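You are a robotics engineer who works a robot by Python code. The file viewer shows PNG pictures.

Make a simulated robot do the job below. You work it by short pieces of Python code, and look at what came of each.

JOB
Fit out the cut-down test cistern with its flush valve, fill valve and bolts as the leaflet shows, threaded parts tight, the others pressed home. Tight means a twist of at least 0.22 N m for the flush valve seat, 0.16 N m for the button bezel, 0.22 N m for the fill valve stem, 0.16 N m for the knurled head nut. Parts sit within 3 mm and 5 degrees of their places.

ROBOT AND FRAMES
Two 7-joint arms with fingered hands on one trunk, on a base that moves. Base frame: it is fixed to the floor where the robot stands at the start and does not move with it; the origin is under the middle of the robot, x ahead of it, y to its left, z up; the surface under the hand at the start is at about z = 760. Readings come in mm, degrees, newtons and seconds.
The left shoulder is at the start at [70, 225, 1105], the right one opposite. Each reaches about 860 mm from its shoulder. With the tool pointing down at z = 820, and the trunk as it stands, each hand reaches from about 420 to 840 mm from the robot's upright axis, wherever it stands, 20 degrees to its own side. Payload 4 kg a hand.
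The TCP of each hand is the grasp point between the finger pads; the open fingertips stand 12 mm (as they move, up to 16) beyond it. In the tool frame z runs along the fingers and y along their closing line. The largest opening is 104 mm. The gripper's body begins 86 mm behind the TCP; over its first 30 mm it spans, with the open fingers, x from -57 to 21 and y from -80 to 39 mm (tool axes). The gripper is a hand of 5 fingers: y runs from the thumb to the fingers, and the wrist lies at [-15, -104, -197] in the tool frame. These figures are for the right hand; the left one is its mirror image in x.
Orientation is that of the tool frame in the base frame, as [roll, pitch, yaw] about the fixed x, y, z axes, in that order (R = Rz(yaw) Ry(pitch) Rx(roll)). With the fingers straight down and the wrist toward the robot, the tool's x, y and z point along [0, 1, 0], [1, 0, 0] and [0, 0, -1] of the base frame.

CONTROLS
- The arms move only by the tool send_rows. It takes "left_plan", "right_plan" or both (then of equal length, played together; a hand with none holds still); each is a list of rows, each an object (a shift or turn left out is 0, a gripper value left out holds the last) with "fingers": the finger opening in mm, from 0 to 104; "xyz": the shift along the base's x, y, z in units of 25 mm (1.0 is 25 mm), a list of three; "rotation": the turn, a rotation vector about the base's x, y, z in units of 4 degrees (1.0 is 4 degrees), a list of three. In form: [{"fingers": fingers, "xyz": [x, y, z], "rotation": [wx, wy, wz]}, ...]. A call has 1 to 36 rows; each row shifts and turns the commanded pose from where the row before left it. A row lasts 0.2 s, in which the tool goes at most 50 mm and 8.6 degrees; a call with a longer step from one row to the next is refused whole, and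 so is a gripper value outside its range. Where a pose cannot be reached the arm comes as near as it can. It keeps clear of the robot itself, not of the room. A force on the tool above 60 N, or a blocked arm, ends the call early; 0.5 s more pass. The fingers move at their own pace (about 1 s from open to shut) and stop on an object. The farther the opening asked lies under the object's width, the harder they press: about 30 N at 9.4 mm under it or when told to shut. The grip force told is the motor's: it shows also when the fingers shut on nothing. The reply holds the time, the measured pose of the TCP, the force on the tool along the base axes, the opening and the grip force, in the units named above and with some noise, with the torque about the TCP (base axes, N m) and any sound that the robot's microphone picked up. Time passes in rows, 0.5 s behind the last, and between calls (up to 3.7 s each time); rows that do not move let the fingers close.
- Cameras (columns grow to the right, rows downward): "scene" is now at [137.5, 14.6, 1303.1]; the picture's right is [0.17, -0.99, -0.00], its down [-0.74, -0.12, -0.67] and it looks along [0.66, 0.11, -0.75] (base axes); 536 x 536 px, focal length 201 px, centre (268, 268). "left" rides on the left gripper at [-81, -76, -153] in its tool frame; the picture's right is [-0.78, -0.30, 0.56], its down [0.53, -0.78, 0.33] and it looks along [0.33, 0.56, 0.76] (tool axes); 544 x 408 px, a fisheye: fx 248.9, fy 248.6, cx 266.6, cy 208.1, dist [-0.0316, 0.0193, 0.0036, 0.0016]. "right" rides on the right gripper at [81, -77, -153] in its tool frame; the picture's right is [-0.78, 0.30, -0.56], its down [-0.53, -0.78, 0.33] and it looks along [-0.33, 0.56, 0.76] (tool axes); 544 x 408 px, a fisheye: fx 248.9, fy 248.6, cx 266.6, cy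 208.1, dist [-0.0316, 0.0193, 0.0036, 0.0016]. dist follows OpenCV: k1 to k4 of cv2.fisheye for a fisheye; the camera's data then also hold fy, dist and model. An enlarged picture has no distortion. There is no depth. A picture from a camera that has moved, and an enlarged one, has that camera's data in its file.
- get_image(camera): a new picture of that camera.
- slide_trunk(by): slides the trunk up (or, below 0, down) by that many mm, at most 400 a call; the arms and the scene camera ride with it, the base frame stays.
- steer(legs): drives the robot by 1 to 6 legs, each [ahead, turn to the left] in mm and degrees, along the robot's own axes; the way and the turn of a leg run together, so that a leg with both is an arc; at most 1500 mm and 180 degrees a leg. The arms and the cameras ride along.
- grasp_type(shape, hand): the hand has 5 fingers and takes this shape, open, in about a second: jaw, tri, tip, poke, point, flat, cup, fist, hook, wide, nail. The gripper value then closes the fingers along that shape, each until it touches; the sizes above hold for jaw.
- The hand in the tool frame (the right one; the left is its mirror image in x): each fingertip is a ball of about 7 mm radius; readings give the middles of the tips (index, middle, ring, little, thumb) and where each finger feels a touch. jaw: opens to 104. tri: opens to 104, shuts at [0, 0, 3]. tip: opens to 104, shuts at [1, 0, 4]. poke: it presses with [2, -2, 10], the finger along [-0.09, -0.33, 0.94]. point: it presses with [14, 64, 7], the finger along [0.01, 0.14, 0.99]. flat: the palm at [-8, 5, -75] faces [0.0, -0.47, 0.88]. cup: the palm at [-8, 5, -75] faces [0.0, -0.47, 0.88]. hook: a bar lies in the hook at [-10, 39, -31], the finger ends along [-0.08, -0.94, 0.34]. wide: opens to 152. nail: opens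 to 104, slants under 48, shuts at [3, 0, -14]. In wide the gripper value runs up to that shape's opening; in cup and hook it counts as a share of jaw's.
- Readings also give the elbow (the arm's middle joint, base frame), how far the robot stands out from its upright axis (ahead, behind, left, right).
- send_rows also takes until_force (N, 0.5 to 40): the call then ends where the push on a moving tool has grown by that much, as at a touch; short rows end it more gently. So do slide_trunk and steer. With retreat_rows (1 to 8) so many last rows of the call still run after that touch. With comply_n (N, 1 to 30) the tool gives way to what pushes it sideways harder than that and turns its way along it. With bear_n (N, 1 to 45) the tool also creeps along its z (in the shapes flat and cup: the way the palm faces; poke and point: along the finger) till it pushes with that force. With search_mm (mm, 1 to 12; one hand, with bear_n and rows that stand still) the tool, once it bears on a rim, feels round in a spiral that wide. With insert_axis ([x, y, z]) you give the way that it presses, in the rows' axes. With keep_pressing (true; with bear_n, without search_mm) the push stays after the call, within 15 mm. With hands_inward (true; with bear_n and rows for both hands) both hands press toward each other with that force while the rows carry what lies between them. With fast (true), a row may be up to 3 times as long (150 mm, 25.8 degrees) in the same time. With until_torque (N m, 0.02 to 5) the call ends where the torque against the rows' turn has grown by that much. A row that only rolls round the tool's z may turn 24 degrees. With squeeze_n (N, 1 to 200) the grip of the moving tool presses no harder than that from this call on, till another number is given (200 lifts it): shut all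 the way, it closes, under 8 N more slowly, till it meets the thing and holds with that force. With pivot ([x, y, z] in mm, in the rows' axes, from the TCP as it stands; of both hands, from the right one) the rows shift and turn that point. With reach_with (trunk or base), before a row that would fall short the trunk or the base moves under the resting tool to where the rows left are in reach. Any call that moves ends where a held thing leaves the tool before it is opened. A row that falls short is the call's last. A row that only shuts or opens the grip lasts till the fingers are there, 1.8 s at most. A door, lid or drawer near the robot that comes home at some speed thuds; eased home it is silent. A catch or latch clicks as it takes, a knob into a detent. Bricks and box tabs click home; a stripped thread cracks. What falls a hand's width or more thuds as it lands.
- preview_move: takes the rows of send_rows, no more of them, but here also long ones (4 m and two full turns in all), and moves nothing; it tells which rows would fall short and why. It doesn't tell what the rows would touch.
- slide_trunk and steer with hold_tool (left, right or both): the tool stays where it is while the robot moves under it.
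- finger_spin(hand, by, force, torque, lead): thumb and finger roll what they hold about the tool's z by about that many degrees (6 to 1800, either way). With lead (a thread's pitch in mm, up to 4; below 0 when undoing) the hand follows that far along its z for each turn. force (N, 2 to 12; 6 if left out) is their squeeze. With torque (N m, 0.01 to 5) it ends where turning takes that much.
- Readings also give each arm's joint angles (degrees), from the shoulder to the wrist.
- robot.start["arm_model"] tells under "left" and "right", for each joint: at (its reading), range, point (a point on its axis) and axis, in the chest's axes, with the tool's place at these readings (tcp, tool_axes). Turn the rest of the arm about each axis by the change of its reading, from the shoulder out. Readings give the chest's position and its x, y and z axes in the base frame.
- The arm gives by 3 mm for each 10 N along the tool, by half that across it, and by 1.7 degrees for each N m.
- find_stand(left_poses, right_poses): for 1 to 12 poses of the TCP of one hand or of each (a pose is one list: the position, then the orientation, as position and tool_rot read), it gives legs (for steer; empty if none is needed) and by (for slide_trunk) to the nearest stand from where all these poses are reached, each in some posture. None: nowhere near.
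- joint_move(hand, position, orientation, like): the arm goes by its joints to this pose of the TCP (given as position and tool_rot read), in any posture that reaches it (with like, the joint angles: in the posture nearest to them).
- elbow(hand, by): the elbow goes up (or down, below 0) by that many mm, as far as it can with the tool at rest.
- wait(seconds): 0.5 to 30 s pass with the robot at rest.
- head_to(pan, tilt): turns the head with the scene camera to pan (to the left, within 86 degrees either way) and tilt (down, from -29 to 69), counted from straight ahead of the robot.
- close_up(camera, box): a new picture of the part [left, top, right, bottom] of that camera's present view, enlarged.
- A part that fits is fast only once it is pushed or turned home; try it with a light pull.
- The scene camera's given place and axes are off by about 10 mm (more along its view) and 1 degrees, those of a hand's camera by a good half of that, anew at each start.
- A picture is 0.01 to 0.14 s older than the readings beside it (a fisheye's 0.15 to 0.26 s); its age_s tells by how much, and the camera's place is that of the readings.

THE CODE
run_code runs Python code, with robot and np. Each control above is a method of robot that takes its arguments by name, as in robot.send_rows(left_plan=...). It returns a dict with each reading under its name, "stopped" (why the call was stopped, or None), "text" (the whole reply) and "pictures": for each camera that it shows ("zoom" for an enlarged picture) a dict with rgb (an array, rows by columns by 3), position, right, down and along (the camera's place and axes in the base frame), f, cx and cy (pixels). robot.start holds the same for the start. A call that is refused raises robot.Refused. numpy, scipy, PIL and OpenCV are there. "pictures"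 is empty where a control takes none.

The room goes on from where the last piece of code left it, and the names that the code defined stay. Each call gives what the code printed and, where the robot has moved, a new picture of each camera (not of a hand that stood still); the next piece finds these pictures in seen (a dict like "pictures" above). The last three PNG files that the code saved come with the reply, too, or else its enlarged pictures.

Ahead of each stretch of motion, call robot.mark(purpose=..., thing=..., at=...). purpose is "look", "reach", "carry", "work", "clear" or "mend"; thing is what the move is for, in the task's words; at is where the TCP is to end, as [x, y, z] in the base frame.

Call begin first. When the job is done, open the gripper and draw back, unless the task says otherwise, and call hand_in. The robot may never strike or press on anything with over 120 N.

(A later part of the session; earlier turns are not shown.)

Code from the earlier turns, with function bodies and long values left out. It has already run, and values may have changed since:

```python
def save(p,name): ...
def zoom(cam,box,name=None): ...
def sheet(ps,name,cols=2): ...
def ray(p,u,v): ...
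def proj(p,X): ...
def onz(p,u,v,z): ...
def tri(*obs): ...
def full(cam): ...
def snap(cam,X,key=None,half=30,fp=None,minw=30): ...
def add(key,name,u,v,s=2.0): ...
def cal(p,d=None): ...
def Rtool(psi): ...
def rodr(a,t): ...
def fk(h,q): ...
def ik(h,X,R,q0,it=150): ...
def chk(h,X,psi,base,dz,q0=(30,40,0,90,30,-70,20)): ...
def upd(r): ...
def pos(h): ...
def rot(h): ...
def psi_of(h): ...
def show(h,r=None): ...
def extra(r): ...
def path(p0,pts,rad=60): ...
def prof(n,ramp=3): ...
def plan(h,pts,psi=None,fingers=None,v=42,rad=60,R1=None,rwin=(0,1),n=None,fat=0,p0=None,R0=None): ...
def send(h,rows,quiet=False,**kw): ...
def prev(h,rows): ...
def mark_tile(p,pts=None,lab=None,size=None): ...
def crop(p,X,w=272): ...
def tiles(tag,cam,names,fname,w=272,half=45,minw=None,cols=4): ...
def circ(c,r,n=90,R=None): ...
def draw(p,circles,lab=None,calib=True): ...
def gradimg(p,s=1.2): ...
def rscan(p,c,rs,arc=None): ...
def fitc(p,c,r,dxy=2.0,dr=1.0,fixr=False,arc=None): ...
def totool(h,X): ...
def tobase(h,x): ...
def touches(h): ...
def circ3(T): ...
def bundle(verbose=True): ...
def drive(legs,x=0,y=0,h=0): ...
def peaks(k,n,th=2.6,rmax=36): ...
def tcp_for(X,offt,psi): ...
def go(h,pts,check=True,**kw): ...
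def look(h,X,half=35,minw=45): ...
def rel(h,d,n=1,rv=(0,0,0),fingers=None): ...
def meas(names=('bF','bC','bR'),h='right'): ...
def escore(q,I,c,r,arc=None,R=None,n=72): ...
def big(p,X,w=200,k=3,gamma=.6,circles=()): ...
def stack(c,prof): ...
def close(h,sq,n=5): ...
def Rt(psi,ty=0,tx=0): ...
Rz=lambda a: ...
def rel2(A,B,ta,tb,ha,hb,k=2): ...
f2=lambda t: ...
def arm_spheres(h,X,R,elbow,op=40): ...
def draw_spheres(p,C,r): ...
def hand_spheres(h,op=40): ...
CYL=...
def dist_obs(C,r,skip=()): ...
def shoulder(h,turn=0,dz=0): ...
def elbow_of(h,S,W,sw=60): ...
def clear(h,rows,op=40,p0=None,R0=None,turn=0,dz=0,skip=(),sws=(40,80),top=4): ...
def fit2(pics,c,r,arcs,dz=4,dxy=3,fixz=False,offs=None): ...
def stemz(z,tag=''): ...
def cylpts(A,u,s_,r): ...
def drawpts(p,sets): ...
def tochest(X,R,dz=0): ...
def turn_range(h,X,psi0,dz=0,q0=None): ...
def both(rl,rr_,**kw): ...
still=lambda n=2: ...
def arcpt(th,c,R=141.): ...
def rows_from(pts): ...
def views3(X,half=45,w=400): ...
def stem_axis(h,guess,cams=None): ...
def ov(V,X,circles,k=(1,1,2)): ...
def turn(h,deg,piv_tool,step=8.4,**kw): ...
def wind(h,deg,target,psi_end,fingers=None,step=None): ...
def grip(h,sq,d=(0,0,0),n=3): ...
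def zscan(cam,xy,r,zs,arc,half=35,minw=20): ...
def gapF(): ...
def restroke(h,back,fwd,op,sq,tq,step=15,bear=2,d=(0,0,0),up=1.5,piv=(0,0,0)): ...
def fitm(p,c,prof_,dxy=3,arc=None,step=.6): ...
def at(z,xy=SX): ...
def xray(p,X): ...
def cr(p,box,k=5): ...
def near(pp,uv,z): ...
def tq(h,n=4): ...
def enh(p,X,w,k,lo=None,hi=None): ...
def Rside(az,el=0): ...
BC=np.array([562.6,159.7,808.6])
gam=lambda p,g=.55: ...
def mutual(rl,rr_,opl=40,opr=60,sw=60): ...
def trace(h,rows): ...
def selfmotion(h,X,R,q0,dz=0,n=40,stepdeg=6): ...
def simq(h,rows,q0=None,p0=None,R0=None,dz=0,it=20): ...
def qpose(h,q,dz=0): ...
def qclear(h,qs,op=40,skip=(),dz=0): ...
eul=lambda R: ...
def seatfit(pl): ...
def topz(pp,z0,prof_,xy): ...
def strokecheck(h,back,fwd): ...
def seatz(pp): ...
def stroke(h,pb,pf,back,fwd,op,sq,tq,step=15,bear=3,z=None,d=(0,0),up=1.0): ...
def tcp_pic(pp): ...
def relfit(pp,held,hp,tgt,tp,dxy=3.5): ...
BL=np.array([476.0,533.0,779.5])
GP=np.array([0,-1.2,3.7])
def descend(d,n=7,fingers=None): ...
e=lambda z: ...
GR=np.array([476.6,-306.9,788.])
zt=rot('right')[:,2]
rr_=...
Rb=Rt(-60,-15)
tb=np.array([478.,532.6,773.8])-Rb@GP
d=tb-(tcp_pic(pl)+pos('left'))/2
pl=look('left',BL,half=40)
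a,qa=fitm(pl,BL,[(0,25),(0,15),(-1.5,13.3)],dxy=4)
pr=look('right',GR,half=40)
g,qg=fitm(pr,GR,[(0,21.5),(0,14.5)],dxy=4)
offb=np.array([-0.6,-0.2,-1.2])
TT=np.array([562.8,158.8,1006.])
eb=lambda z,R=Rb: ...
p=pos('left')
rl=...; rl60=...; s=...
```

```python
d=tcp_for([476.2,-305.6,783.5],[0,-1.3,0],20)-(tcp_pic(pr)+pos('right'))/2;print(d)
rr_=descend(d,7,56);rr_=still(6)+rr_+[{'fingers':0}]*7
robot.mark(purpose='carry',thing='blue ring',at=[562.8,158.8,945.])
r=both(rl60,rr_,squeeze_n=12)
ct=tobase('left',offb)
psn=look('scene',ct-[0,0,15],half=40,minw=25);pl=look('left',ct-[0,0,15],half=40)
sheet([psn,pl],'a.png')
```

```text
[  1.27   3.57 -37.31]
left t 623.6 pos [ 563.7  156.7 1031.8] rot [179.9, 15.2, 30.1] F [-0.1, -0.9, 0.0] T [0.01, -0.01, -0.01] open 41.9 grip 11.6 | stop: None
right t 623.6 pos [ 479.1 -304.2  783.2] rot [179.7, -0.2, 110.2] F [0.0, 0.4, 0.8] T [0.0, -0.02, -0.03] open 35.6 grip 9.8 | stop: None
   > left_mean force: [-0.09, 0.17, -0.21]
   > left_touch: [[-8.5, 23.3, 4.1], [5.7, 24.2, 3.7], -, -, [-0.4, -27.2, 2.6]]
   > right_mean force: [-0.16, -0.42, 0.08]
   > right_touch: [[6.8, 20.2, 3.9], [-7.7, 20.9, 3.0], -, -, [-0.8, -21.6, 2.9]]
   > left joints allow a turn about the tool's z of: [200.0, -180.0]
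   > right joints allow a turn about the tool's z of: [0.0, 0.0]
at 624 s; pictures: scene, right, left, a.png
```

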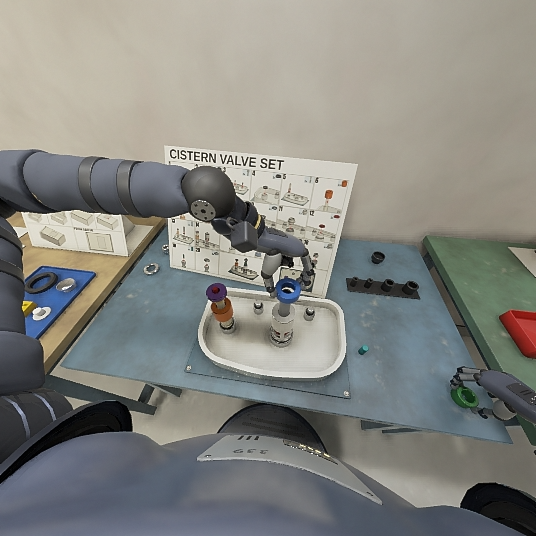

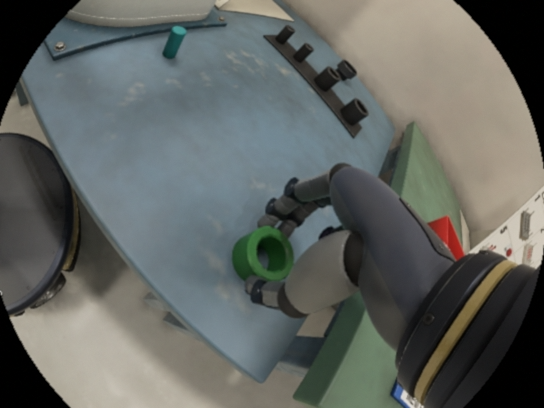

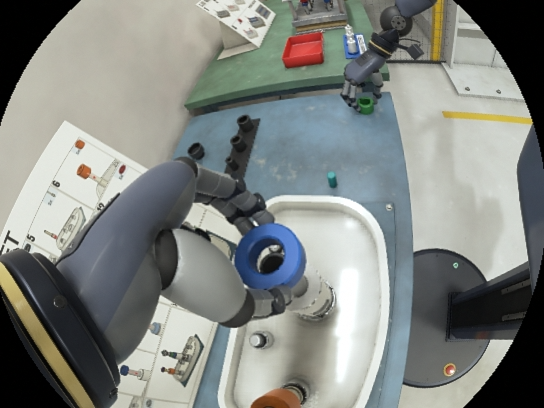

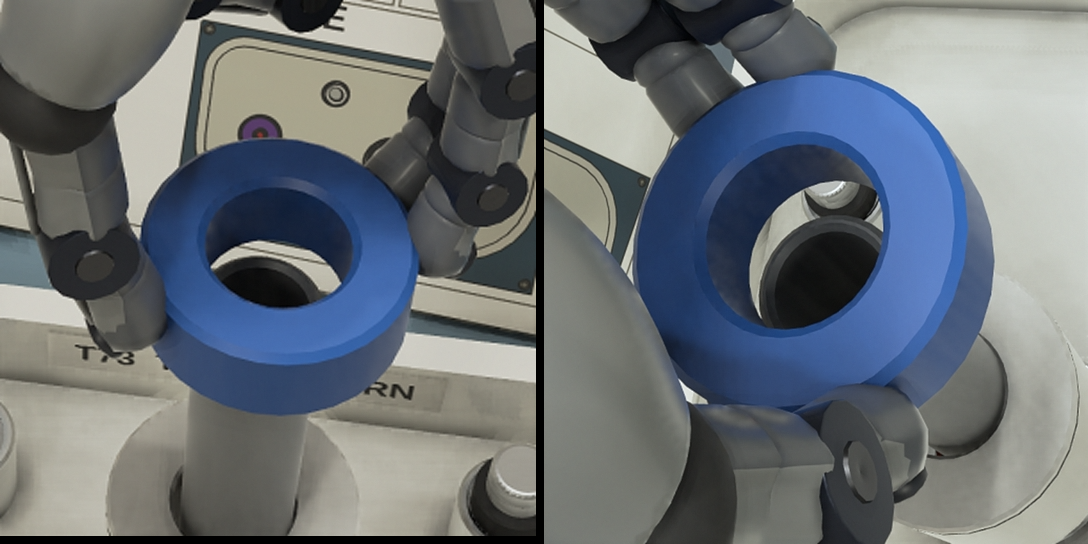

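```python
def align(pics,held,hp,tgt,tp,dxy=4,dxt=3,hfar=(),tfar=True):
    H={};T={};ims=[]
    for pp in pics:
        cp_=np.array(cal(pp)['position']);az=np.degrees(np.arctan2(tgt[1]-cp_[1],tgt[0]-cp_[0]))
        hp2=list(hp)+[(dz,r_,(az+a0,az+a1)) for dz,r_,a0,a1 in hfar]
        tp2=[(e[0],e[1],(az+e[2],az+e[3])) if len(e)>2 else e for e in tp]
        h_,q=fitm(pp,held,hp2,dxy=dxy);t_,q2=fitm(pp,tgt,tp2,dxy=dxt);H[pp['cam']]=h_;T[pp['cam']]=t_
        print(pp['cam'],'held',h_.round(1),round(q,1),'target',t_.round(1),round(q2,1),'move',(t_-h_).round(1))
        ims.append(draw(pp,[(h_+[0,0,e[0]],e[1]) for e in hp2]+[(t_+[0,0,e[0]],e[1]) for e in tp2]))
    if len(pics)>1:
        print('tri held',tri(*[xray(pp,H[pp['cam']]) for pp in pics]),'target',tri(*[xray(pp,T[pp['cam']]) for pp in pics]))
    sheet(ims,'a.png',len(ims));return H,T
H,T=align([psn,pl],np.array([563,158,1032.5]),[(0,24.7),(0,15.2),(-1.5,13.6)],TT,[(0,9.9,-70,70),(-1,12.5,-60,60)],hfar=[(-17.3,13.6,-60,60),(-17.3,26.2,130,230)])
```

```text
scene held [ 560.3  156.8 1032.5] 5.2 target [ 565.7  160.2 1006. ] 7.2 move [  5.4   3.4 -26.5]
left held [ 562.2  157.  1032.5] 5.4 target [ 565.2  158.8 1006. ] 5.5 move [  3.    1.8 -26.5]
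tri held (array([ 563.33,  156.43, 1028.93]), [0.5, 0.5]) target (array([ 563.53,  159.96, 1009.72]), [0.4, 0.4])
at 624 s; pictures: a.png
```

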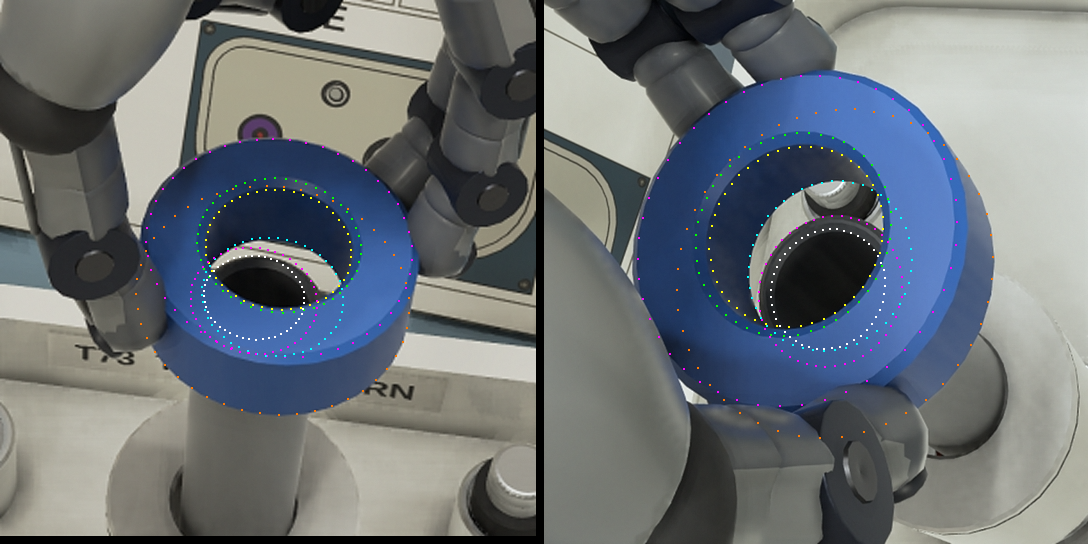

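```python
r=send('left',rel('left',[2.3,2.3,-2],1)+rel('left',[0,0,-16],4)+rel('left',[-0.3,0.3,-75],15),until_force=3.5)
ct=tobase('left',offb);print(ct)
psn=look('scene',ct+[0,0,10],half=60,minw=25);pl=look('left',ct+[0,0,10],half=55)
sheet([psn,pl],'a.png')
```

```text
left t 628.2 pos [566.5 159.3 945.4] rot [179.9, 15.2, 30.1] F [0.1, 1.0, 1.2] T [-0.01, 0.0, -0.01] open 42.1 grip 11.8 | stop: stopped in row 20 (left hand): the force on the tool changed by as much as was asked; the commanded pose now lies on the row's line, as far along as the tool got
   > left_touch: [[-8.5, 21.8, 4.0], [6.5, 23.3, 3.4], -, -, [-0.8, -27.5, 2.7]]
   > right_touch: [[7.0, 19.6, 3.8], [-7.7, 19.7, 3.7], -, -, [-0.2, -20.7, 3.1]]
   > left joints allow a turn about the tool's z of: [200.0, -180.0]
   > stopped in row 20 (left hand): the force on the tool changed by as much as was asked; the commanded pose now lies on the row's line, as far along as the tool got
[566.17 159.34 946.71]
at 628 s; pictures: scene, left, a.png
```

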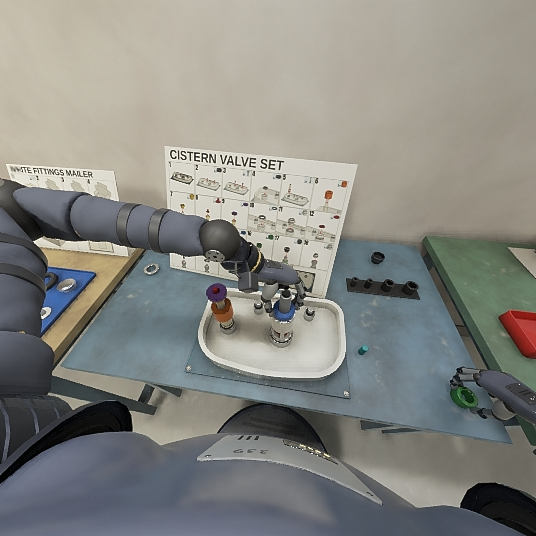

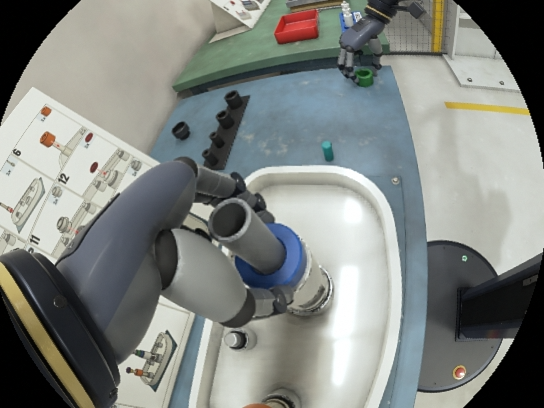

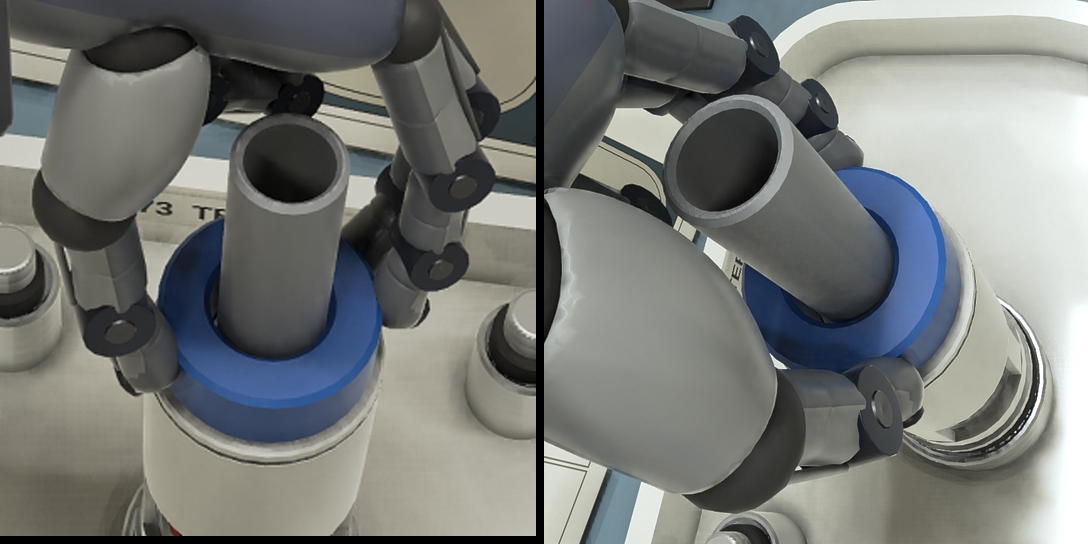

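```python
CYL['blue']=(562.6,159.7,26.5,946);CYL.pop('green',None)
pr=look('right',GR,half=40);g,qg=fitm(pr,GR+[1.5,1.5,0],[(0,21),(0,15.2),(-1.5,13.8)],dxy=4);offg=rot('right').T@(g-tcp_pic(pr));print(g,offg)
CH=np.array([858.9,669.2,792.7]);p=pos('left');zt=rot('left')[:,2]
rl=rel('left',[0,0,1.5],1,fingers=60)+[{'fingers':60}]+plan('left',[p-95*zt,[640,270,1065],[720,560,990],CH+[-22,2,85],CH+[0,0,30]],psi=15,rad=55,p0=p+[0,0,1.5],fingers=48,fat=.4,rwin=(.15,.9))+still(2)
s=simq('left',rl,it=14);print(len(rl),s[-1][0].round(),s[-1][2].round(),max(t[1] for t in s).round(1),qclear('left',[t[0] for t in s],op=56,skip=('blue','cage')),robot.preview_move(left_plan=rl)['text'][:100])
p=pos('right');opts={}
for pe in (60,85):
    eg=lambda z:tcp_for([TT[0],TT[1]+.4,z],offg,pe)
    rr_=still(4)+plan('right',[p+[20,0,110],[600,-120,1010],eg(1068)+[6,-14,0],eg(1041)],psi=pe,rad=60,v=40,rwin=(.1,.95))+still(2);opts[pe]=rr_
    s=simq('right',rr_+rel('right',[0,0,-70],5),it=14);print(pe,len(rr_),s[len(rr_)-1][0].round(),s[-1][0].round(),s[-1][2].round(),max(t[1] for t in s).round(1),qclear('right',[t[0] for t in s],op=36),robot.preview_move(right_plan=rr_)['text'][:100]);mutual(rl,rr_,sw=90)
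sheet([draw(pr,[(g,21),(g,15.2),(g-[0,0,1.5],13.8)])],'a.png',1)
```

```text
[ 478.57 -305.67  788.  ] [-2.2  -0.07 -5.08]
25 [  85.   57. -112.   58.   85.  -32.   27.] [ 468.  638. 1140.] 0.0 [('tube', (10, 0, 11)), ('chrome', (24, 22, 22)), ('leaflet', (26, 24, 11)), ('pin', (74, 7, 22))] every row is in reach
left fingertips at the last pose, as now bent (base frame): [[887.0, 668.0, 81
60 25 [ 83.  31. -69. 131.  74. -78.  39.] [ 75.  32. -76. 133.  62. -73.  38.] [ 540. -240. 1096.] 0.0 [('tube', (5, 26, 22)), ('blue', (9, 29, 26)), ('cage', (28, 29, 26)), ('head', (93, 29, 25))] every row is in reach
right fingertips at the last pose, as now bent (base frame): [[565.0, 186.0, 1
hand to hand (387, 22, [35, 25])
85 25 [ 84.  33. -70. 124.  92. -70.   5.] [ 76.  34. -76. 125.  82. -64.   3.] [ 537. -249. 1104.] 0.0 [('tube', (5, 26, 22)), ('blue', (9, 29, 26)), ('cage', (28, 29, 26)), ('head', (94, 29, 25))] every row is in reach
right fingertips at the last pose, as now bent (base frame): [[554.0, 184.0, 1
hand to hand (384, 24, [36, 25])
at 628 s; pictures: scene, a.png
```

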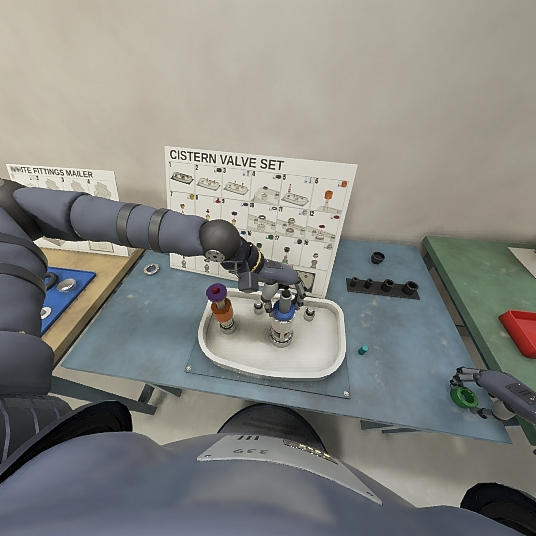

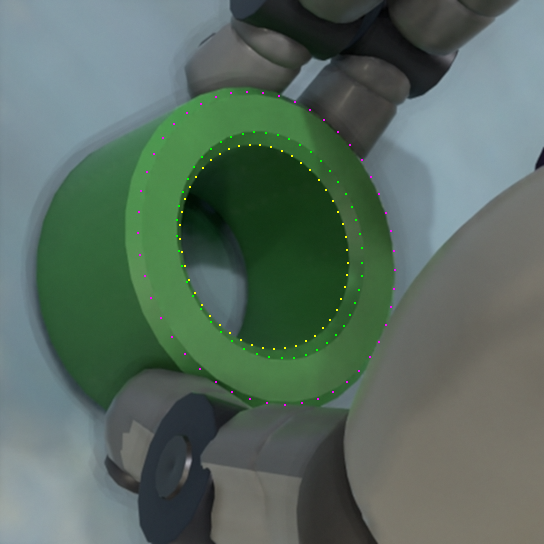

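```python
r=send('left',still(3),bear_n=7)
offg=np.array([-1.2,-0.5,-5.]);p=pos('left')
rl=rel('left',[0,0,3],1,fingers=60)+[{'fingers':60}]+plan('left',[p-95*zt,[640,270,1065],[720,560,990],CH+[-22,2,85],CH+[0,0,30]],psi=15,rad=55,p0=p+[0,0,.5],fingers=48,fat=.4,rwin=(.15,.9))+still(2)
p=pos('right');pe=85
eg=lambda z:tcp_for([TT[0],TT[1]+.4,z],offg,pe)
rr_=still(4)+plan('right',[p+[20,0,110],[600,-120,1010],eg(1068)+[6,-14,0],eg(1041)],psi=pe,rad=60,v=40,rwin=(.1,.95))+still(2)
robot.mark(purpose='carry',thing='green ring',at=[562.8,159.,968.])
r=both(rl,rr_)
ct=tobase('right',offg)
psn=look('scene',ct-[0,0,20],half=42,minw=25);pr=look('right',ct-[0,0,20],half=42)
sheet([psn,pr],'a.png')
```

```text
left t 628.9 pos [566.9 159.4 944.9] rot [179.8, 15.1, 30.1] F [0.6, 1.6, 7.1] T [0.06, 0.06, -0.02] open 42.1 grip 12.5 | stop: None
   > left_mean force: [0.25, 0.35, 4.68]
   > left_touch: [[-8.8, 22.3, 4.0], [5.7, 22.5, 4.2], -, -, [-1.2, -26.9, 2.8]]
   > right_mean force: [-0.28, 0.23, 0.1]
   > right_touch: [[6.6, 19.3, 3.6], [-8.3, 19.7, 4.3], -, -, [-0.5, -21.2, 3.2]]
   > left joints allow a turn about the tool's z of: [200.0, -180.0]
left t 634.3 pos [859.8 669.9 822.4] rot [179.9, 0.1, 105.0] F [1.2, -0.4, -0.9] T [0.01, 0.01, 0.02] open 47.6 grip 0.0 | stop: None
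right t 634.3 pos [ 563.   160.6 1036.9] rot [179.7, -0.3, 175.2] F [-0.3, 0.2, 0.1] T [0.01, 0.01, 0.03] open 33.7 grip 11.9 | stop: None
   > left_mean force: [-0.03, -0.04, -0.33]
   > right_mean force: [-0.18, -0.02, -0.11]
   > right_touch: [[6.4, 19.1, 3.6], [-8.5, 19.8, 4.0], -, -, [0.5, -21.0, 3.3]]
   > left joints allow a turn about the tool's z of: [0.0, -80.0]
   > right joints allow a turn about the tool's z of: [180.0, -180.0]
at 634 s; pictures: scene, right, left, a.png
```

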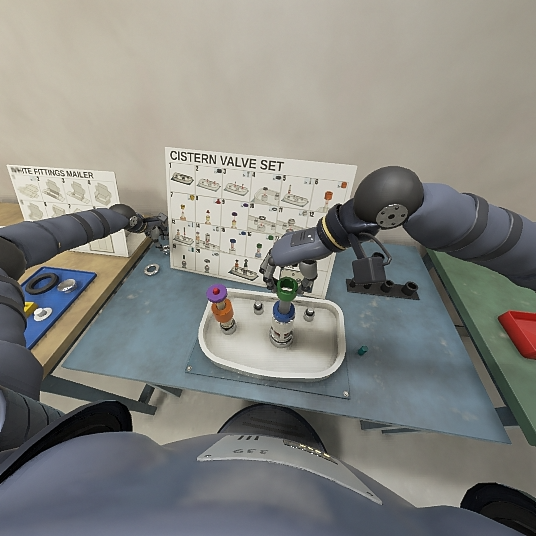

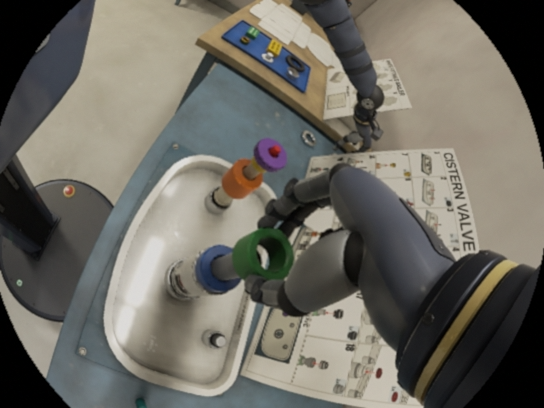

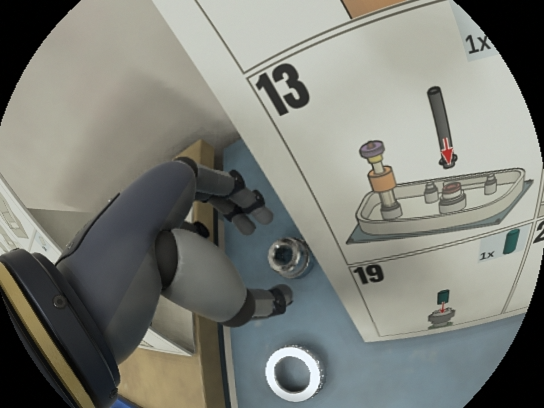

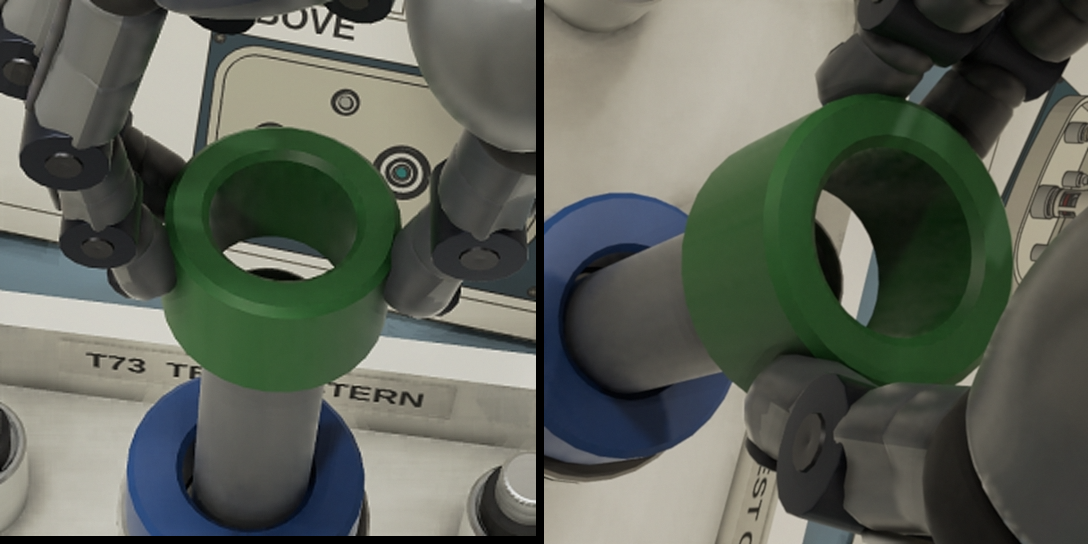

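```python
H,T=align([psn,pr],ct,[(0,20.7),(0,15.2),(-1.5,13.7),(-1.5,22.2)],TT,[(-1,12.5,-25,25),(-20,12.5,80,100),(-20,12.5,260,280),(-40,12.5,80,100),(-40,12.5,260,280)],dxt=2,hfar=[(-25.8,13.7,-60,60),(-25.8,22.2,130,230)])
```

```text
scene held [ 563.2  158.9 1041.9] 5.0 target [ 564.   158.9 1006. ] 6.1 move [  0.9   0.  -35.9]
right held [ 564.9  159.5 1041.9] 4.7 target [ 560.9  156.9 1006. ] 5.2 move [ -4.1  -2.6 -35.9]
tri held (array([ 563.9 ,  159.05, 1042.15]), [0.8, 0.8]) target (array([ 562.97,  158.27, 1004.92]), [1.6, 1.6])
at 634 s; pictures: a.png
```

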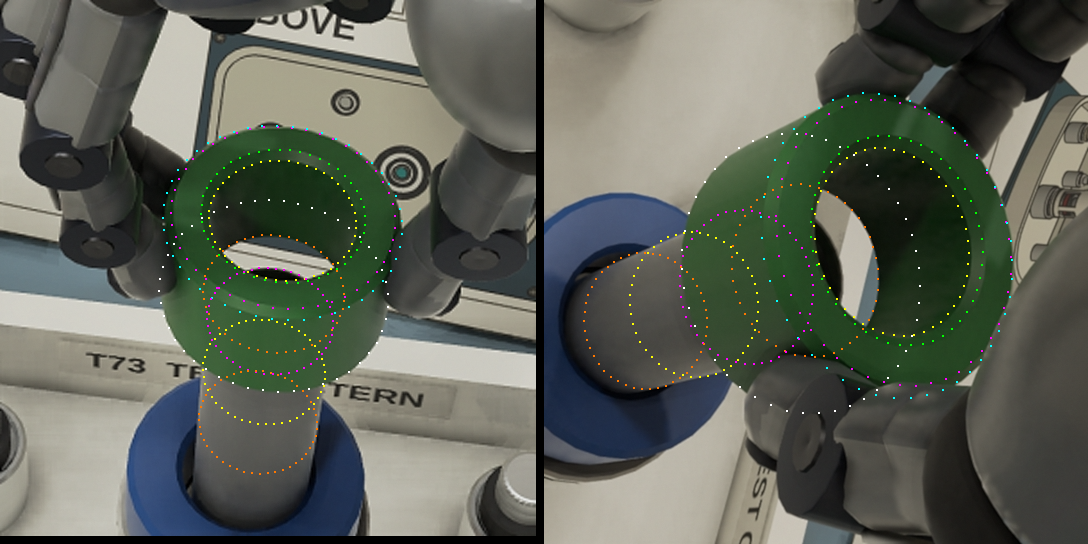

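```python
r=send('right',rel('right',[0.6,0.2,-3],1)+rel('right',[0,0,-72],15),until_force=3.5)
print(tobase('right',offg))
if pos('right')[2]<975: r=send('right',still(3),bear_n=7)
ct=tobase('right',offg)
psn=look('scene',ct+[0,0,0],half=55,minw=25);pr=look('right',ct+[0,0,0],half=50)
pl=look('left',CH-[0,0,12],half=32)
sheet([psn,pr,pl],'a.png',3)
```

```text
right t 638.0 pos [562.6 161.3 972.2] rot [179.7, -0.3, 175.2] F [0.2, -1.1, 0.5] T [0.0, 0.04, -0.03] open 35.8 grip 12.0 | stop: stopped in row 16 (right hand): the force on the tool changed by as much as was asked; the commanded pose now lies on the row's line, as far along as the tool got
   > right_touch: [[5.9, 18.9, 3.8], [-8.7, 19.8, 3.7], -, -, [-0.9, -20.8, 2.3]]
   > right joints allow a turn about the tool's z of: [160.0, -190.0]
   > stopped in row 16 (right hand): the force on the tool changed by as much as was asked; the commanded pose now lies on the row's line, as far along as the tool got
[563.78 160.67 977.19]
right t 638.8 pos [564.  159.5 970.7] rot [-179.9, 0.0, 175.3] F [-1.2, -0.7, 7.2] T [0.03, 0.02, -0.01] open 35.9 grip 11.2 | stop: None
   > left_mean force: [0.12, 0.04, 0.17]
   > right_mean force: [-0.19, 0.16, 4.0]
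   > right_touch: [[6.1, 19.4, 3.7], [-7.6, 20.1, 2.7], -, -, [-1.2, -21.0, 3.8]]
   > right joints allow a turn about the tool's z of: [160.0, -190.0]
at 639 s; pictures: scene, right, a.png
```

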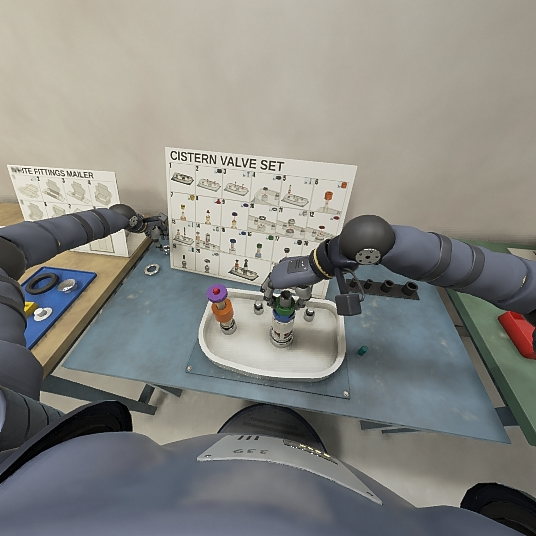

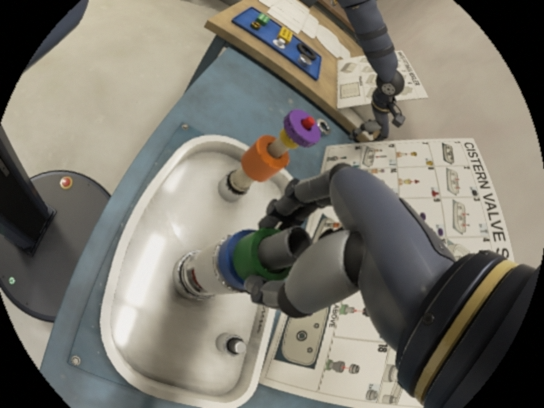

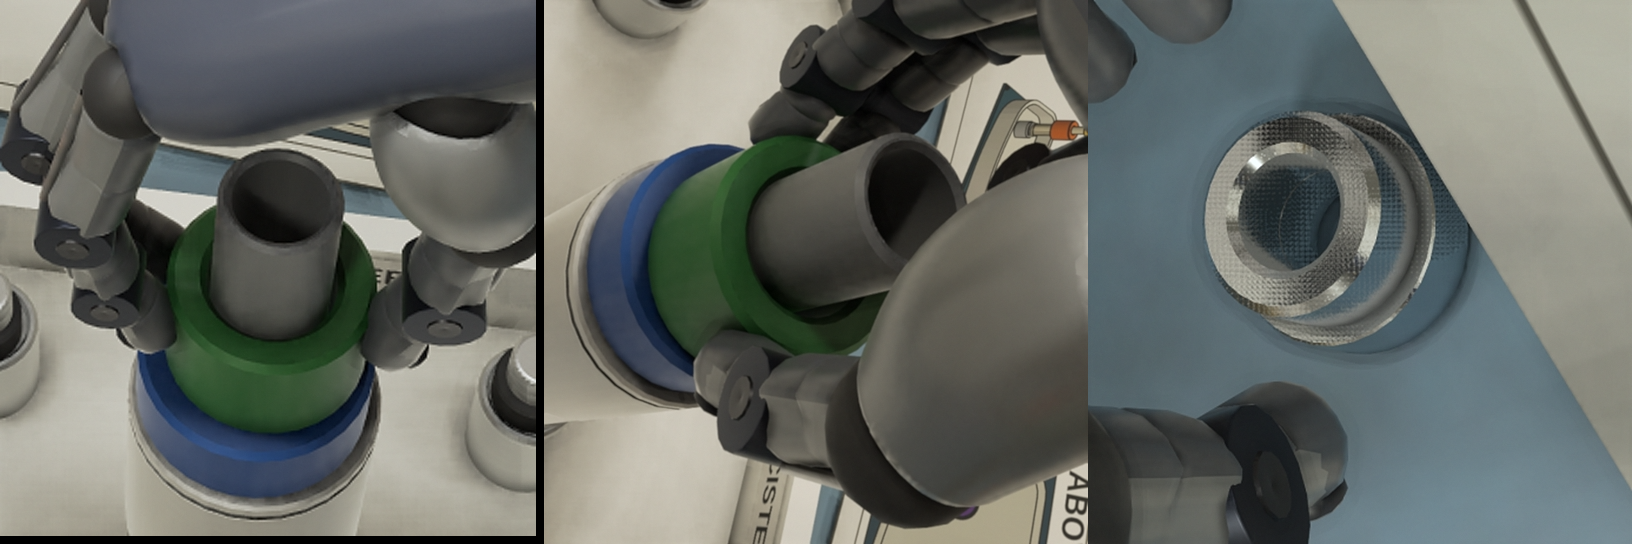

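```python
CYL['green']=(562.6,159.7,22.5,975)
CU=np.array([938.6,-186.8,794.4]);p=pos('right')
rr_=rel('right',[0,0,3],1,fingers=54)+[{'fingers':54}]+plan('right',[p+[0,0,80],[690,30,1040],CU+[-30,12,95],CU+[0,0,28]],psi=0,rad=50,p0=p+[0,0,1],fingers=58,fat=.4,rwin=(.12,.95))+still(2)
s=simq('right',rr_,it=14);cl=qclear('right',[t[0] for t in s],op=54,skip=('green',));print(len(rr_),s[-1][0].round(),s[-1][2].round(),max(t[1] for t in s).round(1),cl);t=robot.preview_move(right_plan=rr_)['text'];print(t[:100])
if t.startswith('every') and cl[0][1][0]>4:
    robot.mark(purpose='reach',thing='black cup',at=[938.6,-186.8,790.])
    r=send('right',rr_)
    pr=look('right',CU-[0,0,12],half=38);psn=look('scene',CU-[0,0,15],half=38,minw=20);pt=look('scene',at(960,BC),half=65)
    a,qa=fitm(pr,CU,[(0,22.2),(0,19.8)],dxy=4);print(a,qa,tcp_pic(pr))
    sheet([draw(pr,[(a,22.2),(a,19.8)]),gam(psn),pt],'a.png',3)
```

```text
22 [ 70.  33. -75.  47.  65. -45.  17.] [ 531. -247. 1073.] 0.0 [('tube', (14, 0, 21)), ('blue', (18, 0, 23)), ('cup', (21, 21, 23)), ('cage', (36, 0, 23))]
every row is in reach
right fingertips at the last pose, as now bent (base frame): [[960.0, -179.0, 
right t 643.2 pos [ 935.8 -185.8  819.3] rot [180.0, 0.1, 89.8] F [0.1, -0.3, 0.8] T [0.01, 0.0, 0.0] open 57.6 grip 0.1 | stop: None
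   > left_mean force: [-0.1, 0.14, 0.35]
   > right_mean force: [-0.21, -0.38, -0.13]
   > right joints allow a turn about the tool's z of: [70.0, -30.0]
[ 935.66 -186.17  794.4 ] 3.671617066953373 [ 934.62 -186.24  818.24]
at 643 s; pictures: scene, right, a.png
```

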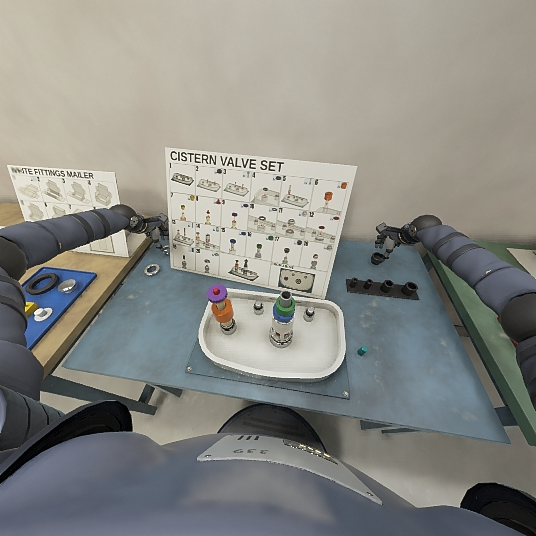

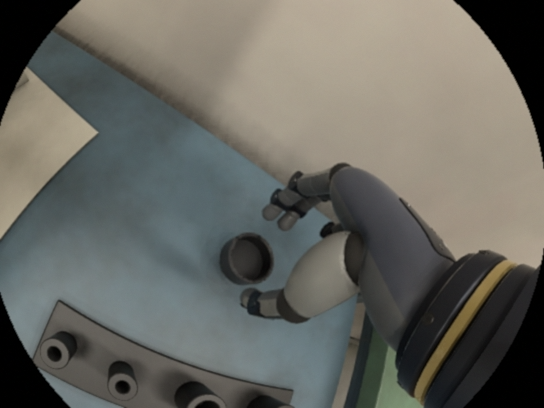

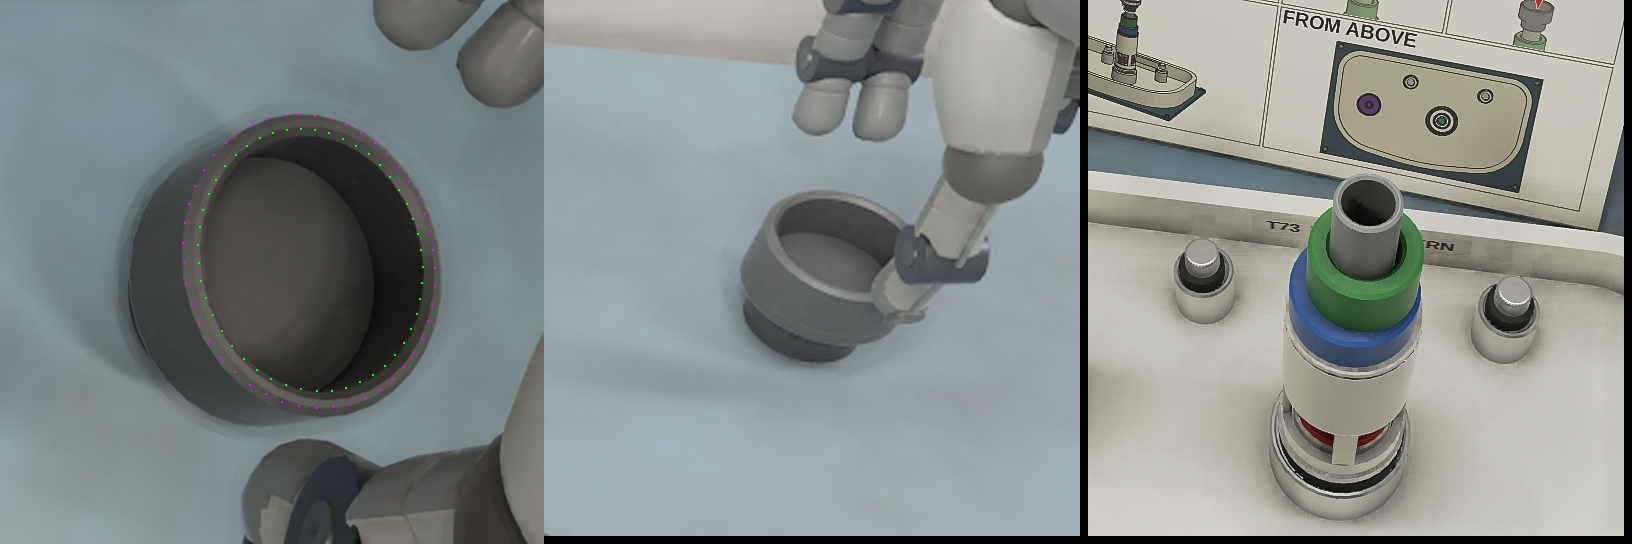

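```python
r=send('right',descend(np.array([2.0,0,-29.]),6,56))
grip('right',20,n=3)
pr=look('right',CU-[0,0,8],half=36);a,qa=fitm(pr,CU-[2,0,0],[(0,22.2),(-.7,22.9),(0,20),(-.7,19.3)],dxy=4);offu=rot('right').T@(a-tcp_pic(pr));print(a,qa,offu)
p=pos('right');pe=85
eu=lambda z:tcp_for([TT[0],TT[1]+.2,z],offu,pe)
rr_=plan('right',[p+[-15,5,110],[700,20,1045],eu(1075)+[14,-12,0],eu(1048)],psi=pe,rad=60,v=40,rwin=(.1,.95))+still(2)
s=simq('right',rr_,it=14);print(len(rr_),s[-1][0].round(),s[-1][2].round(),max(t[1] for t in s).round(1),qclear('right',[t[0] for t in s],op=36,skip=('cup',)),robot.preview_move(right_plan=rr_)['text'][:100]);trace('right',rr_)
sheet([draw(pr,[(a,22.2),(a,20)])],'a.png',1)
```

```text
right t 644.7 pos [ 940.8 -189.   792. ] rot [180.0, 0.1, 89.7] F [0.5, -1.0, 0.3] T [0.01, -0.01, 0.0] open 56.3 grip 0.0 | stop: None
   > right joints allow a turn about the tool's z of: [60.0, -20.0]
   grip 20.3 open 36.1 F [0.0, -0.05, -0.18] [[8.3, 21.2, 4.1], [-6.5, 20.7, 4.8], [0.6, -23.1, 3.2]]
[ 939.51 -188.44  794.4 ] 2.8537226141917147 [-2.51  0.51 -2.55]
21 [ 84.  33. -69. 124.  92. -71.   5.] [ 548. -241. 1146.] 0.0 [('tube', (31, 20, 26)), ('leaflet', (54, 8, 24)), ('green', (59, 18, 26)), ('sl3', (78, 0, 20))] every row is in reach
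right fingertips at the last pose, as now bent (base frame): [[552.0, 187.0, 1
[[940, -188, 801], [937, -187, 823], [931, -185, 858], [918, -175, 893], [896, -157, 920], [870, -134, 937], [844, -110, 954], [818, -86, 970], [792, -63, 987], [765, -39, 1004], [739, -15, 1020], [712, 9, 1035], [685, 35, 1046], [658, 62, 1054], [631, 89, 1060], [604, 117, 1065], [579, 141, 1063], [565, 155, 1052], [560, 159, 1045], [560, 159, 1045], [560, 159, 1045]]
at 647 s; pictures: scene, right, a.png
```

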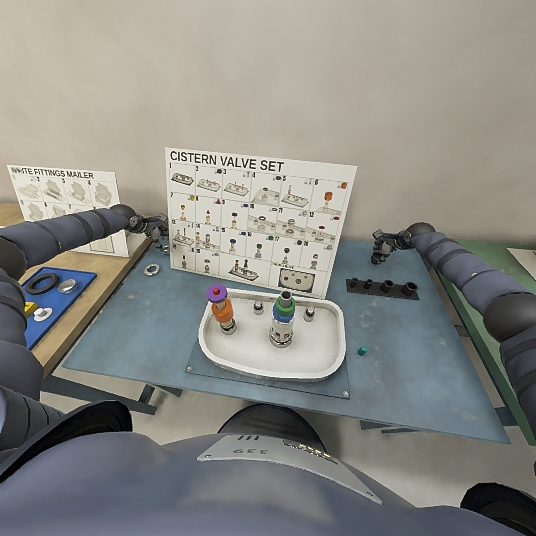

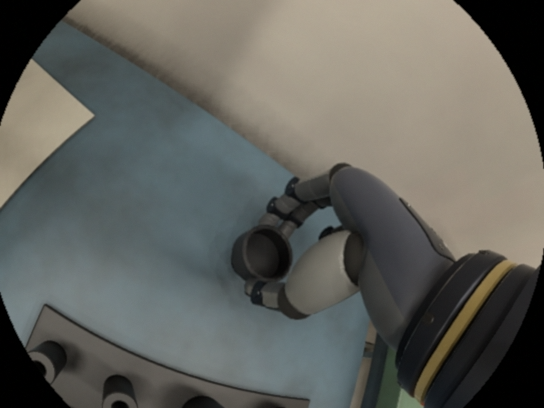

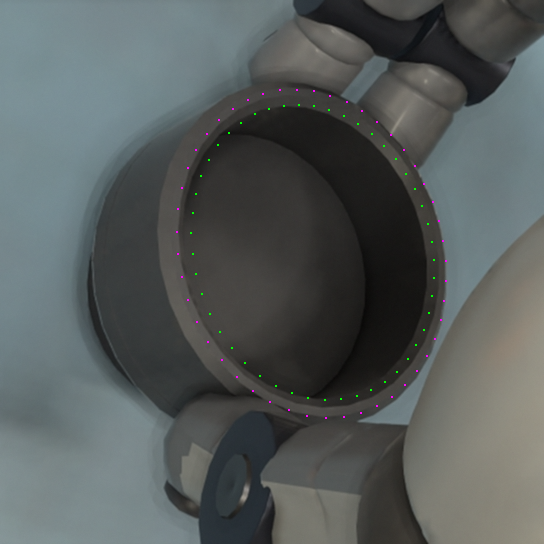

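```python
offu=np.array([-0.3,-0.8,-4.2]);CYL.pop('cup',None)
eu=lambda z:tcp_for([TT[0],TT[1]+.2,z],offu,pe)
rr_=plan('right',[p+[-15,5,110],[690,20,1045],eu(1075)+[14,-12,0],eu(1048)],psi=pe,rad=60,v=40,rwin=(.1,.95))+still(2)
robot.mark(purpose='carry',thing='black cup',at=[562.8,159.,1022.])
r=send('right',rr_)
ct=tobase('right',offu)
psn=look('scene',ct-[0,0,28],half=42,minw=25);pr=look('right',ct-[0,0,25],half=42)
CP_=[(0,22.2),(-.7,22.9),(0,20),(-.7,19.3)]
H,T=align([psn,pr],ct,CP_,TT,[(-20,12.5,80,100),(-20,12.5,260,280),(-30,12.5,80,100),(-30,12.5,260,280),(-31.5,20.7,100,260),(-33,22.2,100,260)],dxt=2,hfar=[(-19,22.9,130,230)])
```

```text
right t 650.9 pos [ 559.7  162.  1043.6] rot [180.0, -0.3, 174.8] F [0.2, -0.3, 0.1] T [-0.02, 0.0, -0.02] open 35.8 grip 20.3 | stop: None
   > left_mean force: [0.01, -0.25, 0.2]
   > right_mean force: [0.04, 0.07, 0.03]
   > right_touch: [[8.3, 21.5, 4.4], [-7.5, 21.1, 4.0], -, -, [0.8, -22.7, 2.9]]
   > right joints allow a turn about the tool's z of: [180.0, -180.0]
scene held [ 560.   161.2 1047.8] 4.0 target [ 561.4  159.2 1006. ] 5.4 move [  1.5  -2.  -41.8]
right held [ 559.5  161.9 1047.8] 3.3 target [ 561.4  158.2 1006. ] 4.9 move [  1.9  -3.7 -41.8]
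tri held (array([ 558.52,  161.14, 1049.64]), [0.1, 0.1]) target (array([ 562.62,  159.06, 1003.84]), [0.2, 0.2])
at 651 s; pictures: scene, right, a.png
```

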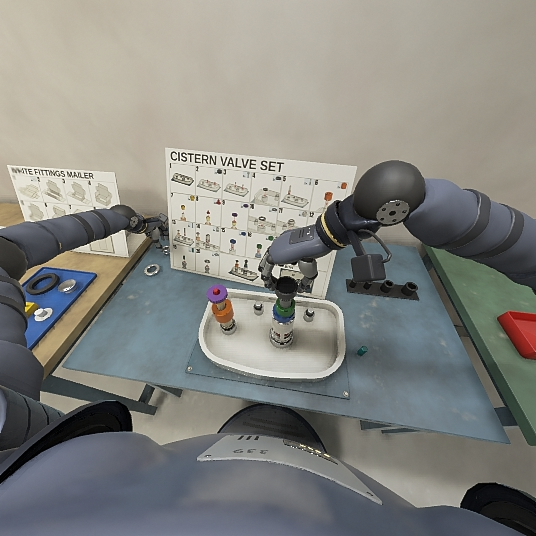

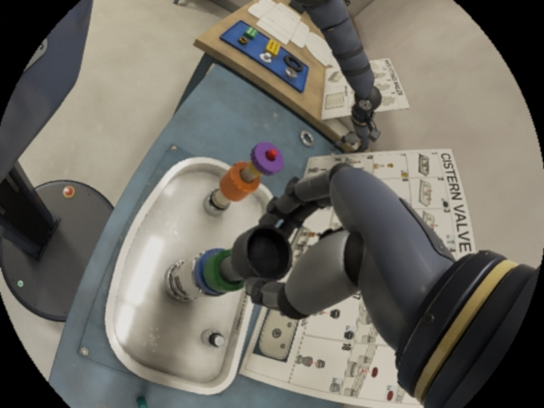

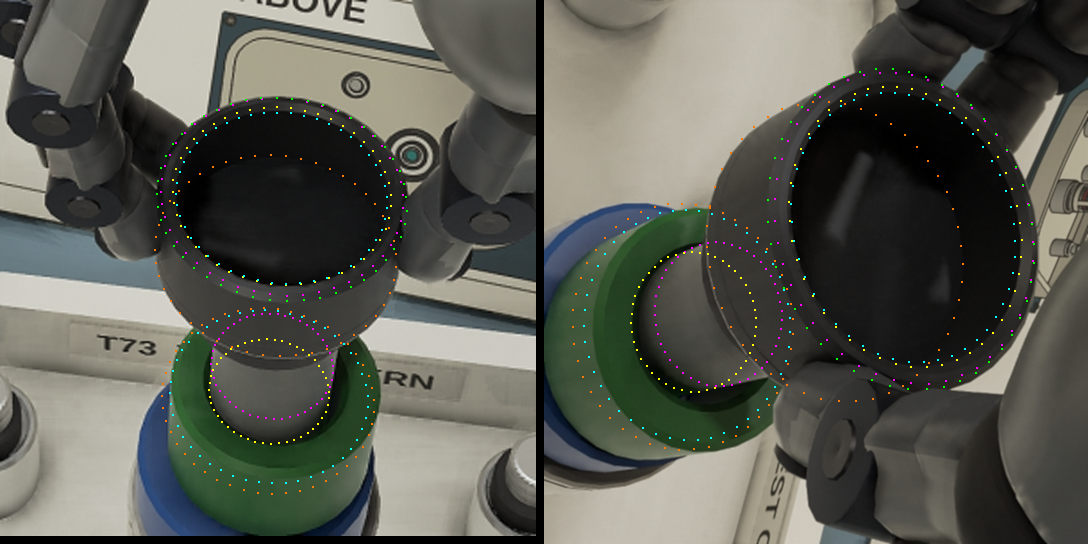

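```python
t_,q=fitm(pt,TT,[(0,9.9),(-1,12.5)],dxy=3);g_,q2=fitm(pt,at(975,BC),[(0,20.7,(100,260)),(-1.5,22.2,(60,300)),(0,15.2,(100,260))],dxy=3);print(t_,q,g_,q2)
sheet([big(pt,at(990,BC),w=260,k=3,circles=[(t_,9.9),(t_-[0,0,1],12.5),(g_,20.7),(g_,15.2)])],'a.png',1)
```

```text
[ 563.9   159.07 1006.  ] 8.173378083284593 [564.84 157.96 975.  ] 5.552005504844627
at 651 s; pictures: a.png
```

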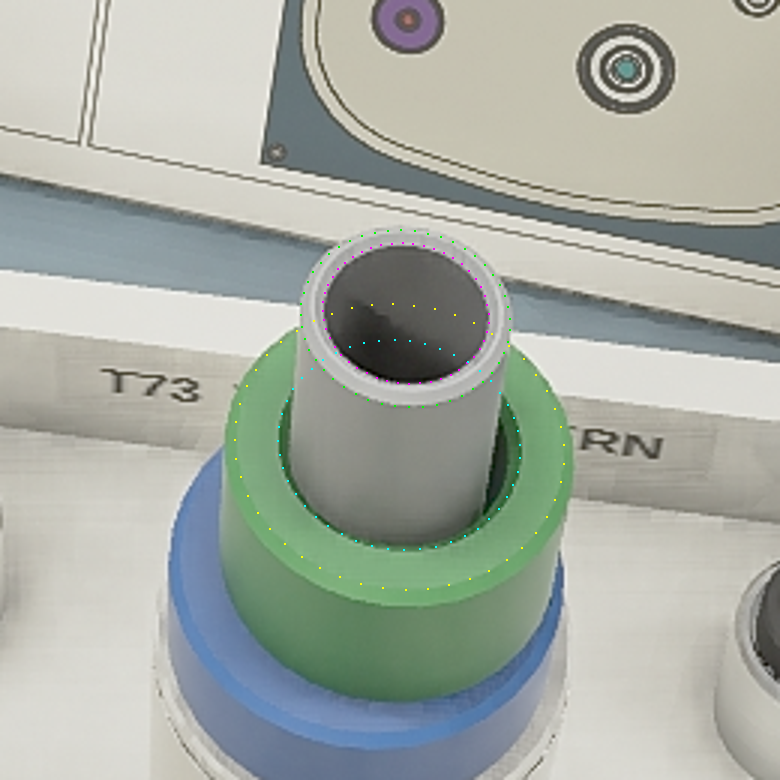

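```python
def stackfit(pp,show_=True):
    cp_=np.array(cal(pp)['position']);az=np.degrees(np.arctan2(cp_[1]-BC[1],cp_[0]-BC[0]));A_=lambda w:(az-w,az+w)
    b,_=fitm(pp,BC,[(0,33,A_(80)),(0,31.5,A_(80)),(10.4,30,A_(80))],dxy=2)
    c,_=fitm(pp,at(927,BC),[(0,28.2,A_(75)),(-1,29,A_(75))],dxy=2.5)
    d=c-cp_;t=((b[:2]-cp_[:2])@d[:2])/(d[:2]@d[:2]);c2=cp_+t*d;z0=c2[2]
    bl,_=fitm(pp,at(z0+18.8,b),[(0,24.7,A_(90)),(-1.5,26.2,A_(100)),(-17.3,26.2,A_(70))],dxy=2.5)
    gr,_=fitm(pp,at(z0+46.1,b),[(0,20.7,A_(100)),(-1.5,22.2,A_(120)),(0,15.2,A_(100)),(-25.8,22.2,A_(70))],dxy=3)
    print('boss',b.round(1),'cage',c2.round(1),'blue',bl.round(1),'green',gr.round(1))
    return big(pp,at(950,BC),w=330,k=3,gamma=.9,circles=[(c2,28.2),(bl,24.7),(bl-[0,0,17.3],26.2),(gr,20.7),(gr-[0,0,25.8],22.2),(b,33)])
sheet([stackfit(pt)],'a.png',1)
```

```text
boss [563.4 159.9 808.6] cage [563.4 159.8 925.3] blue [564.7 160.4 944.1] green [566.7 157.9 971.4]
at 651 s; pictures: a.png
```

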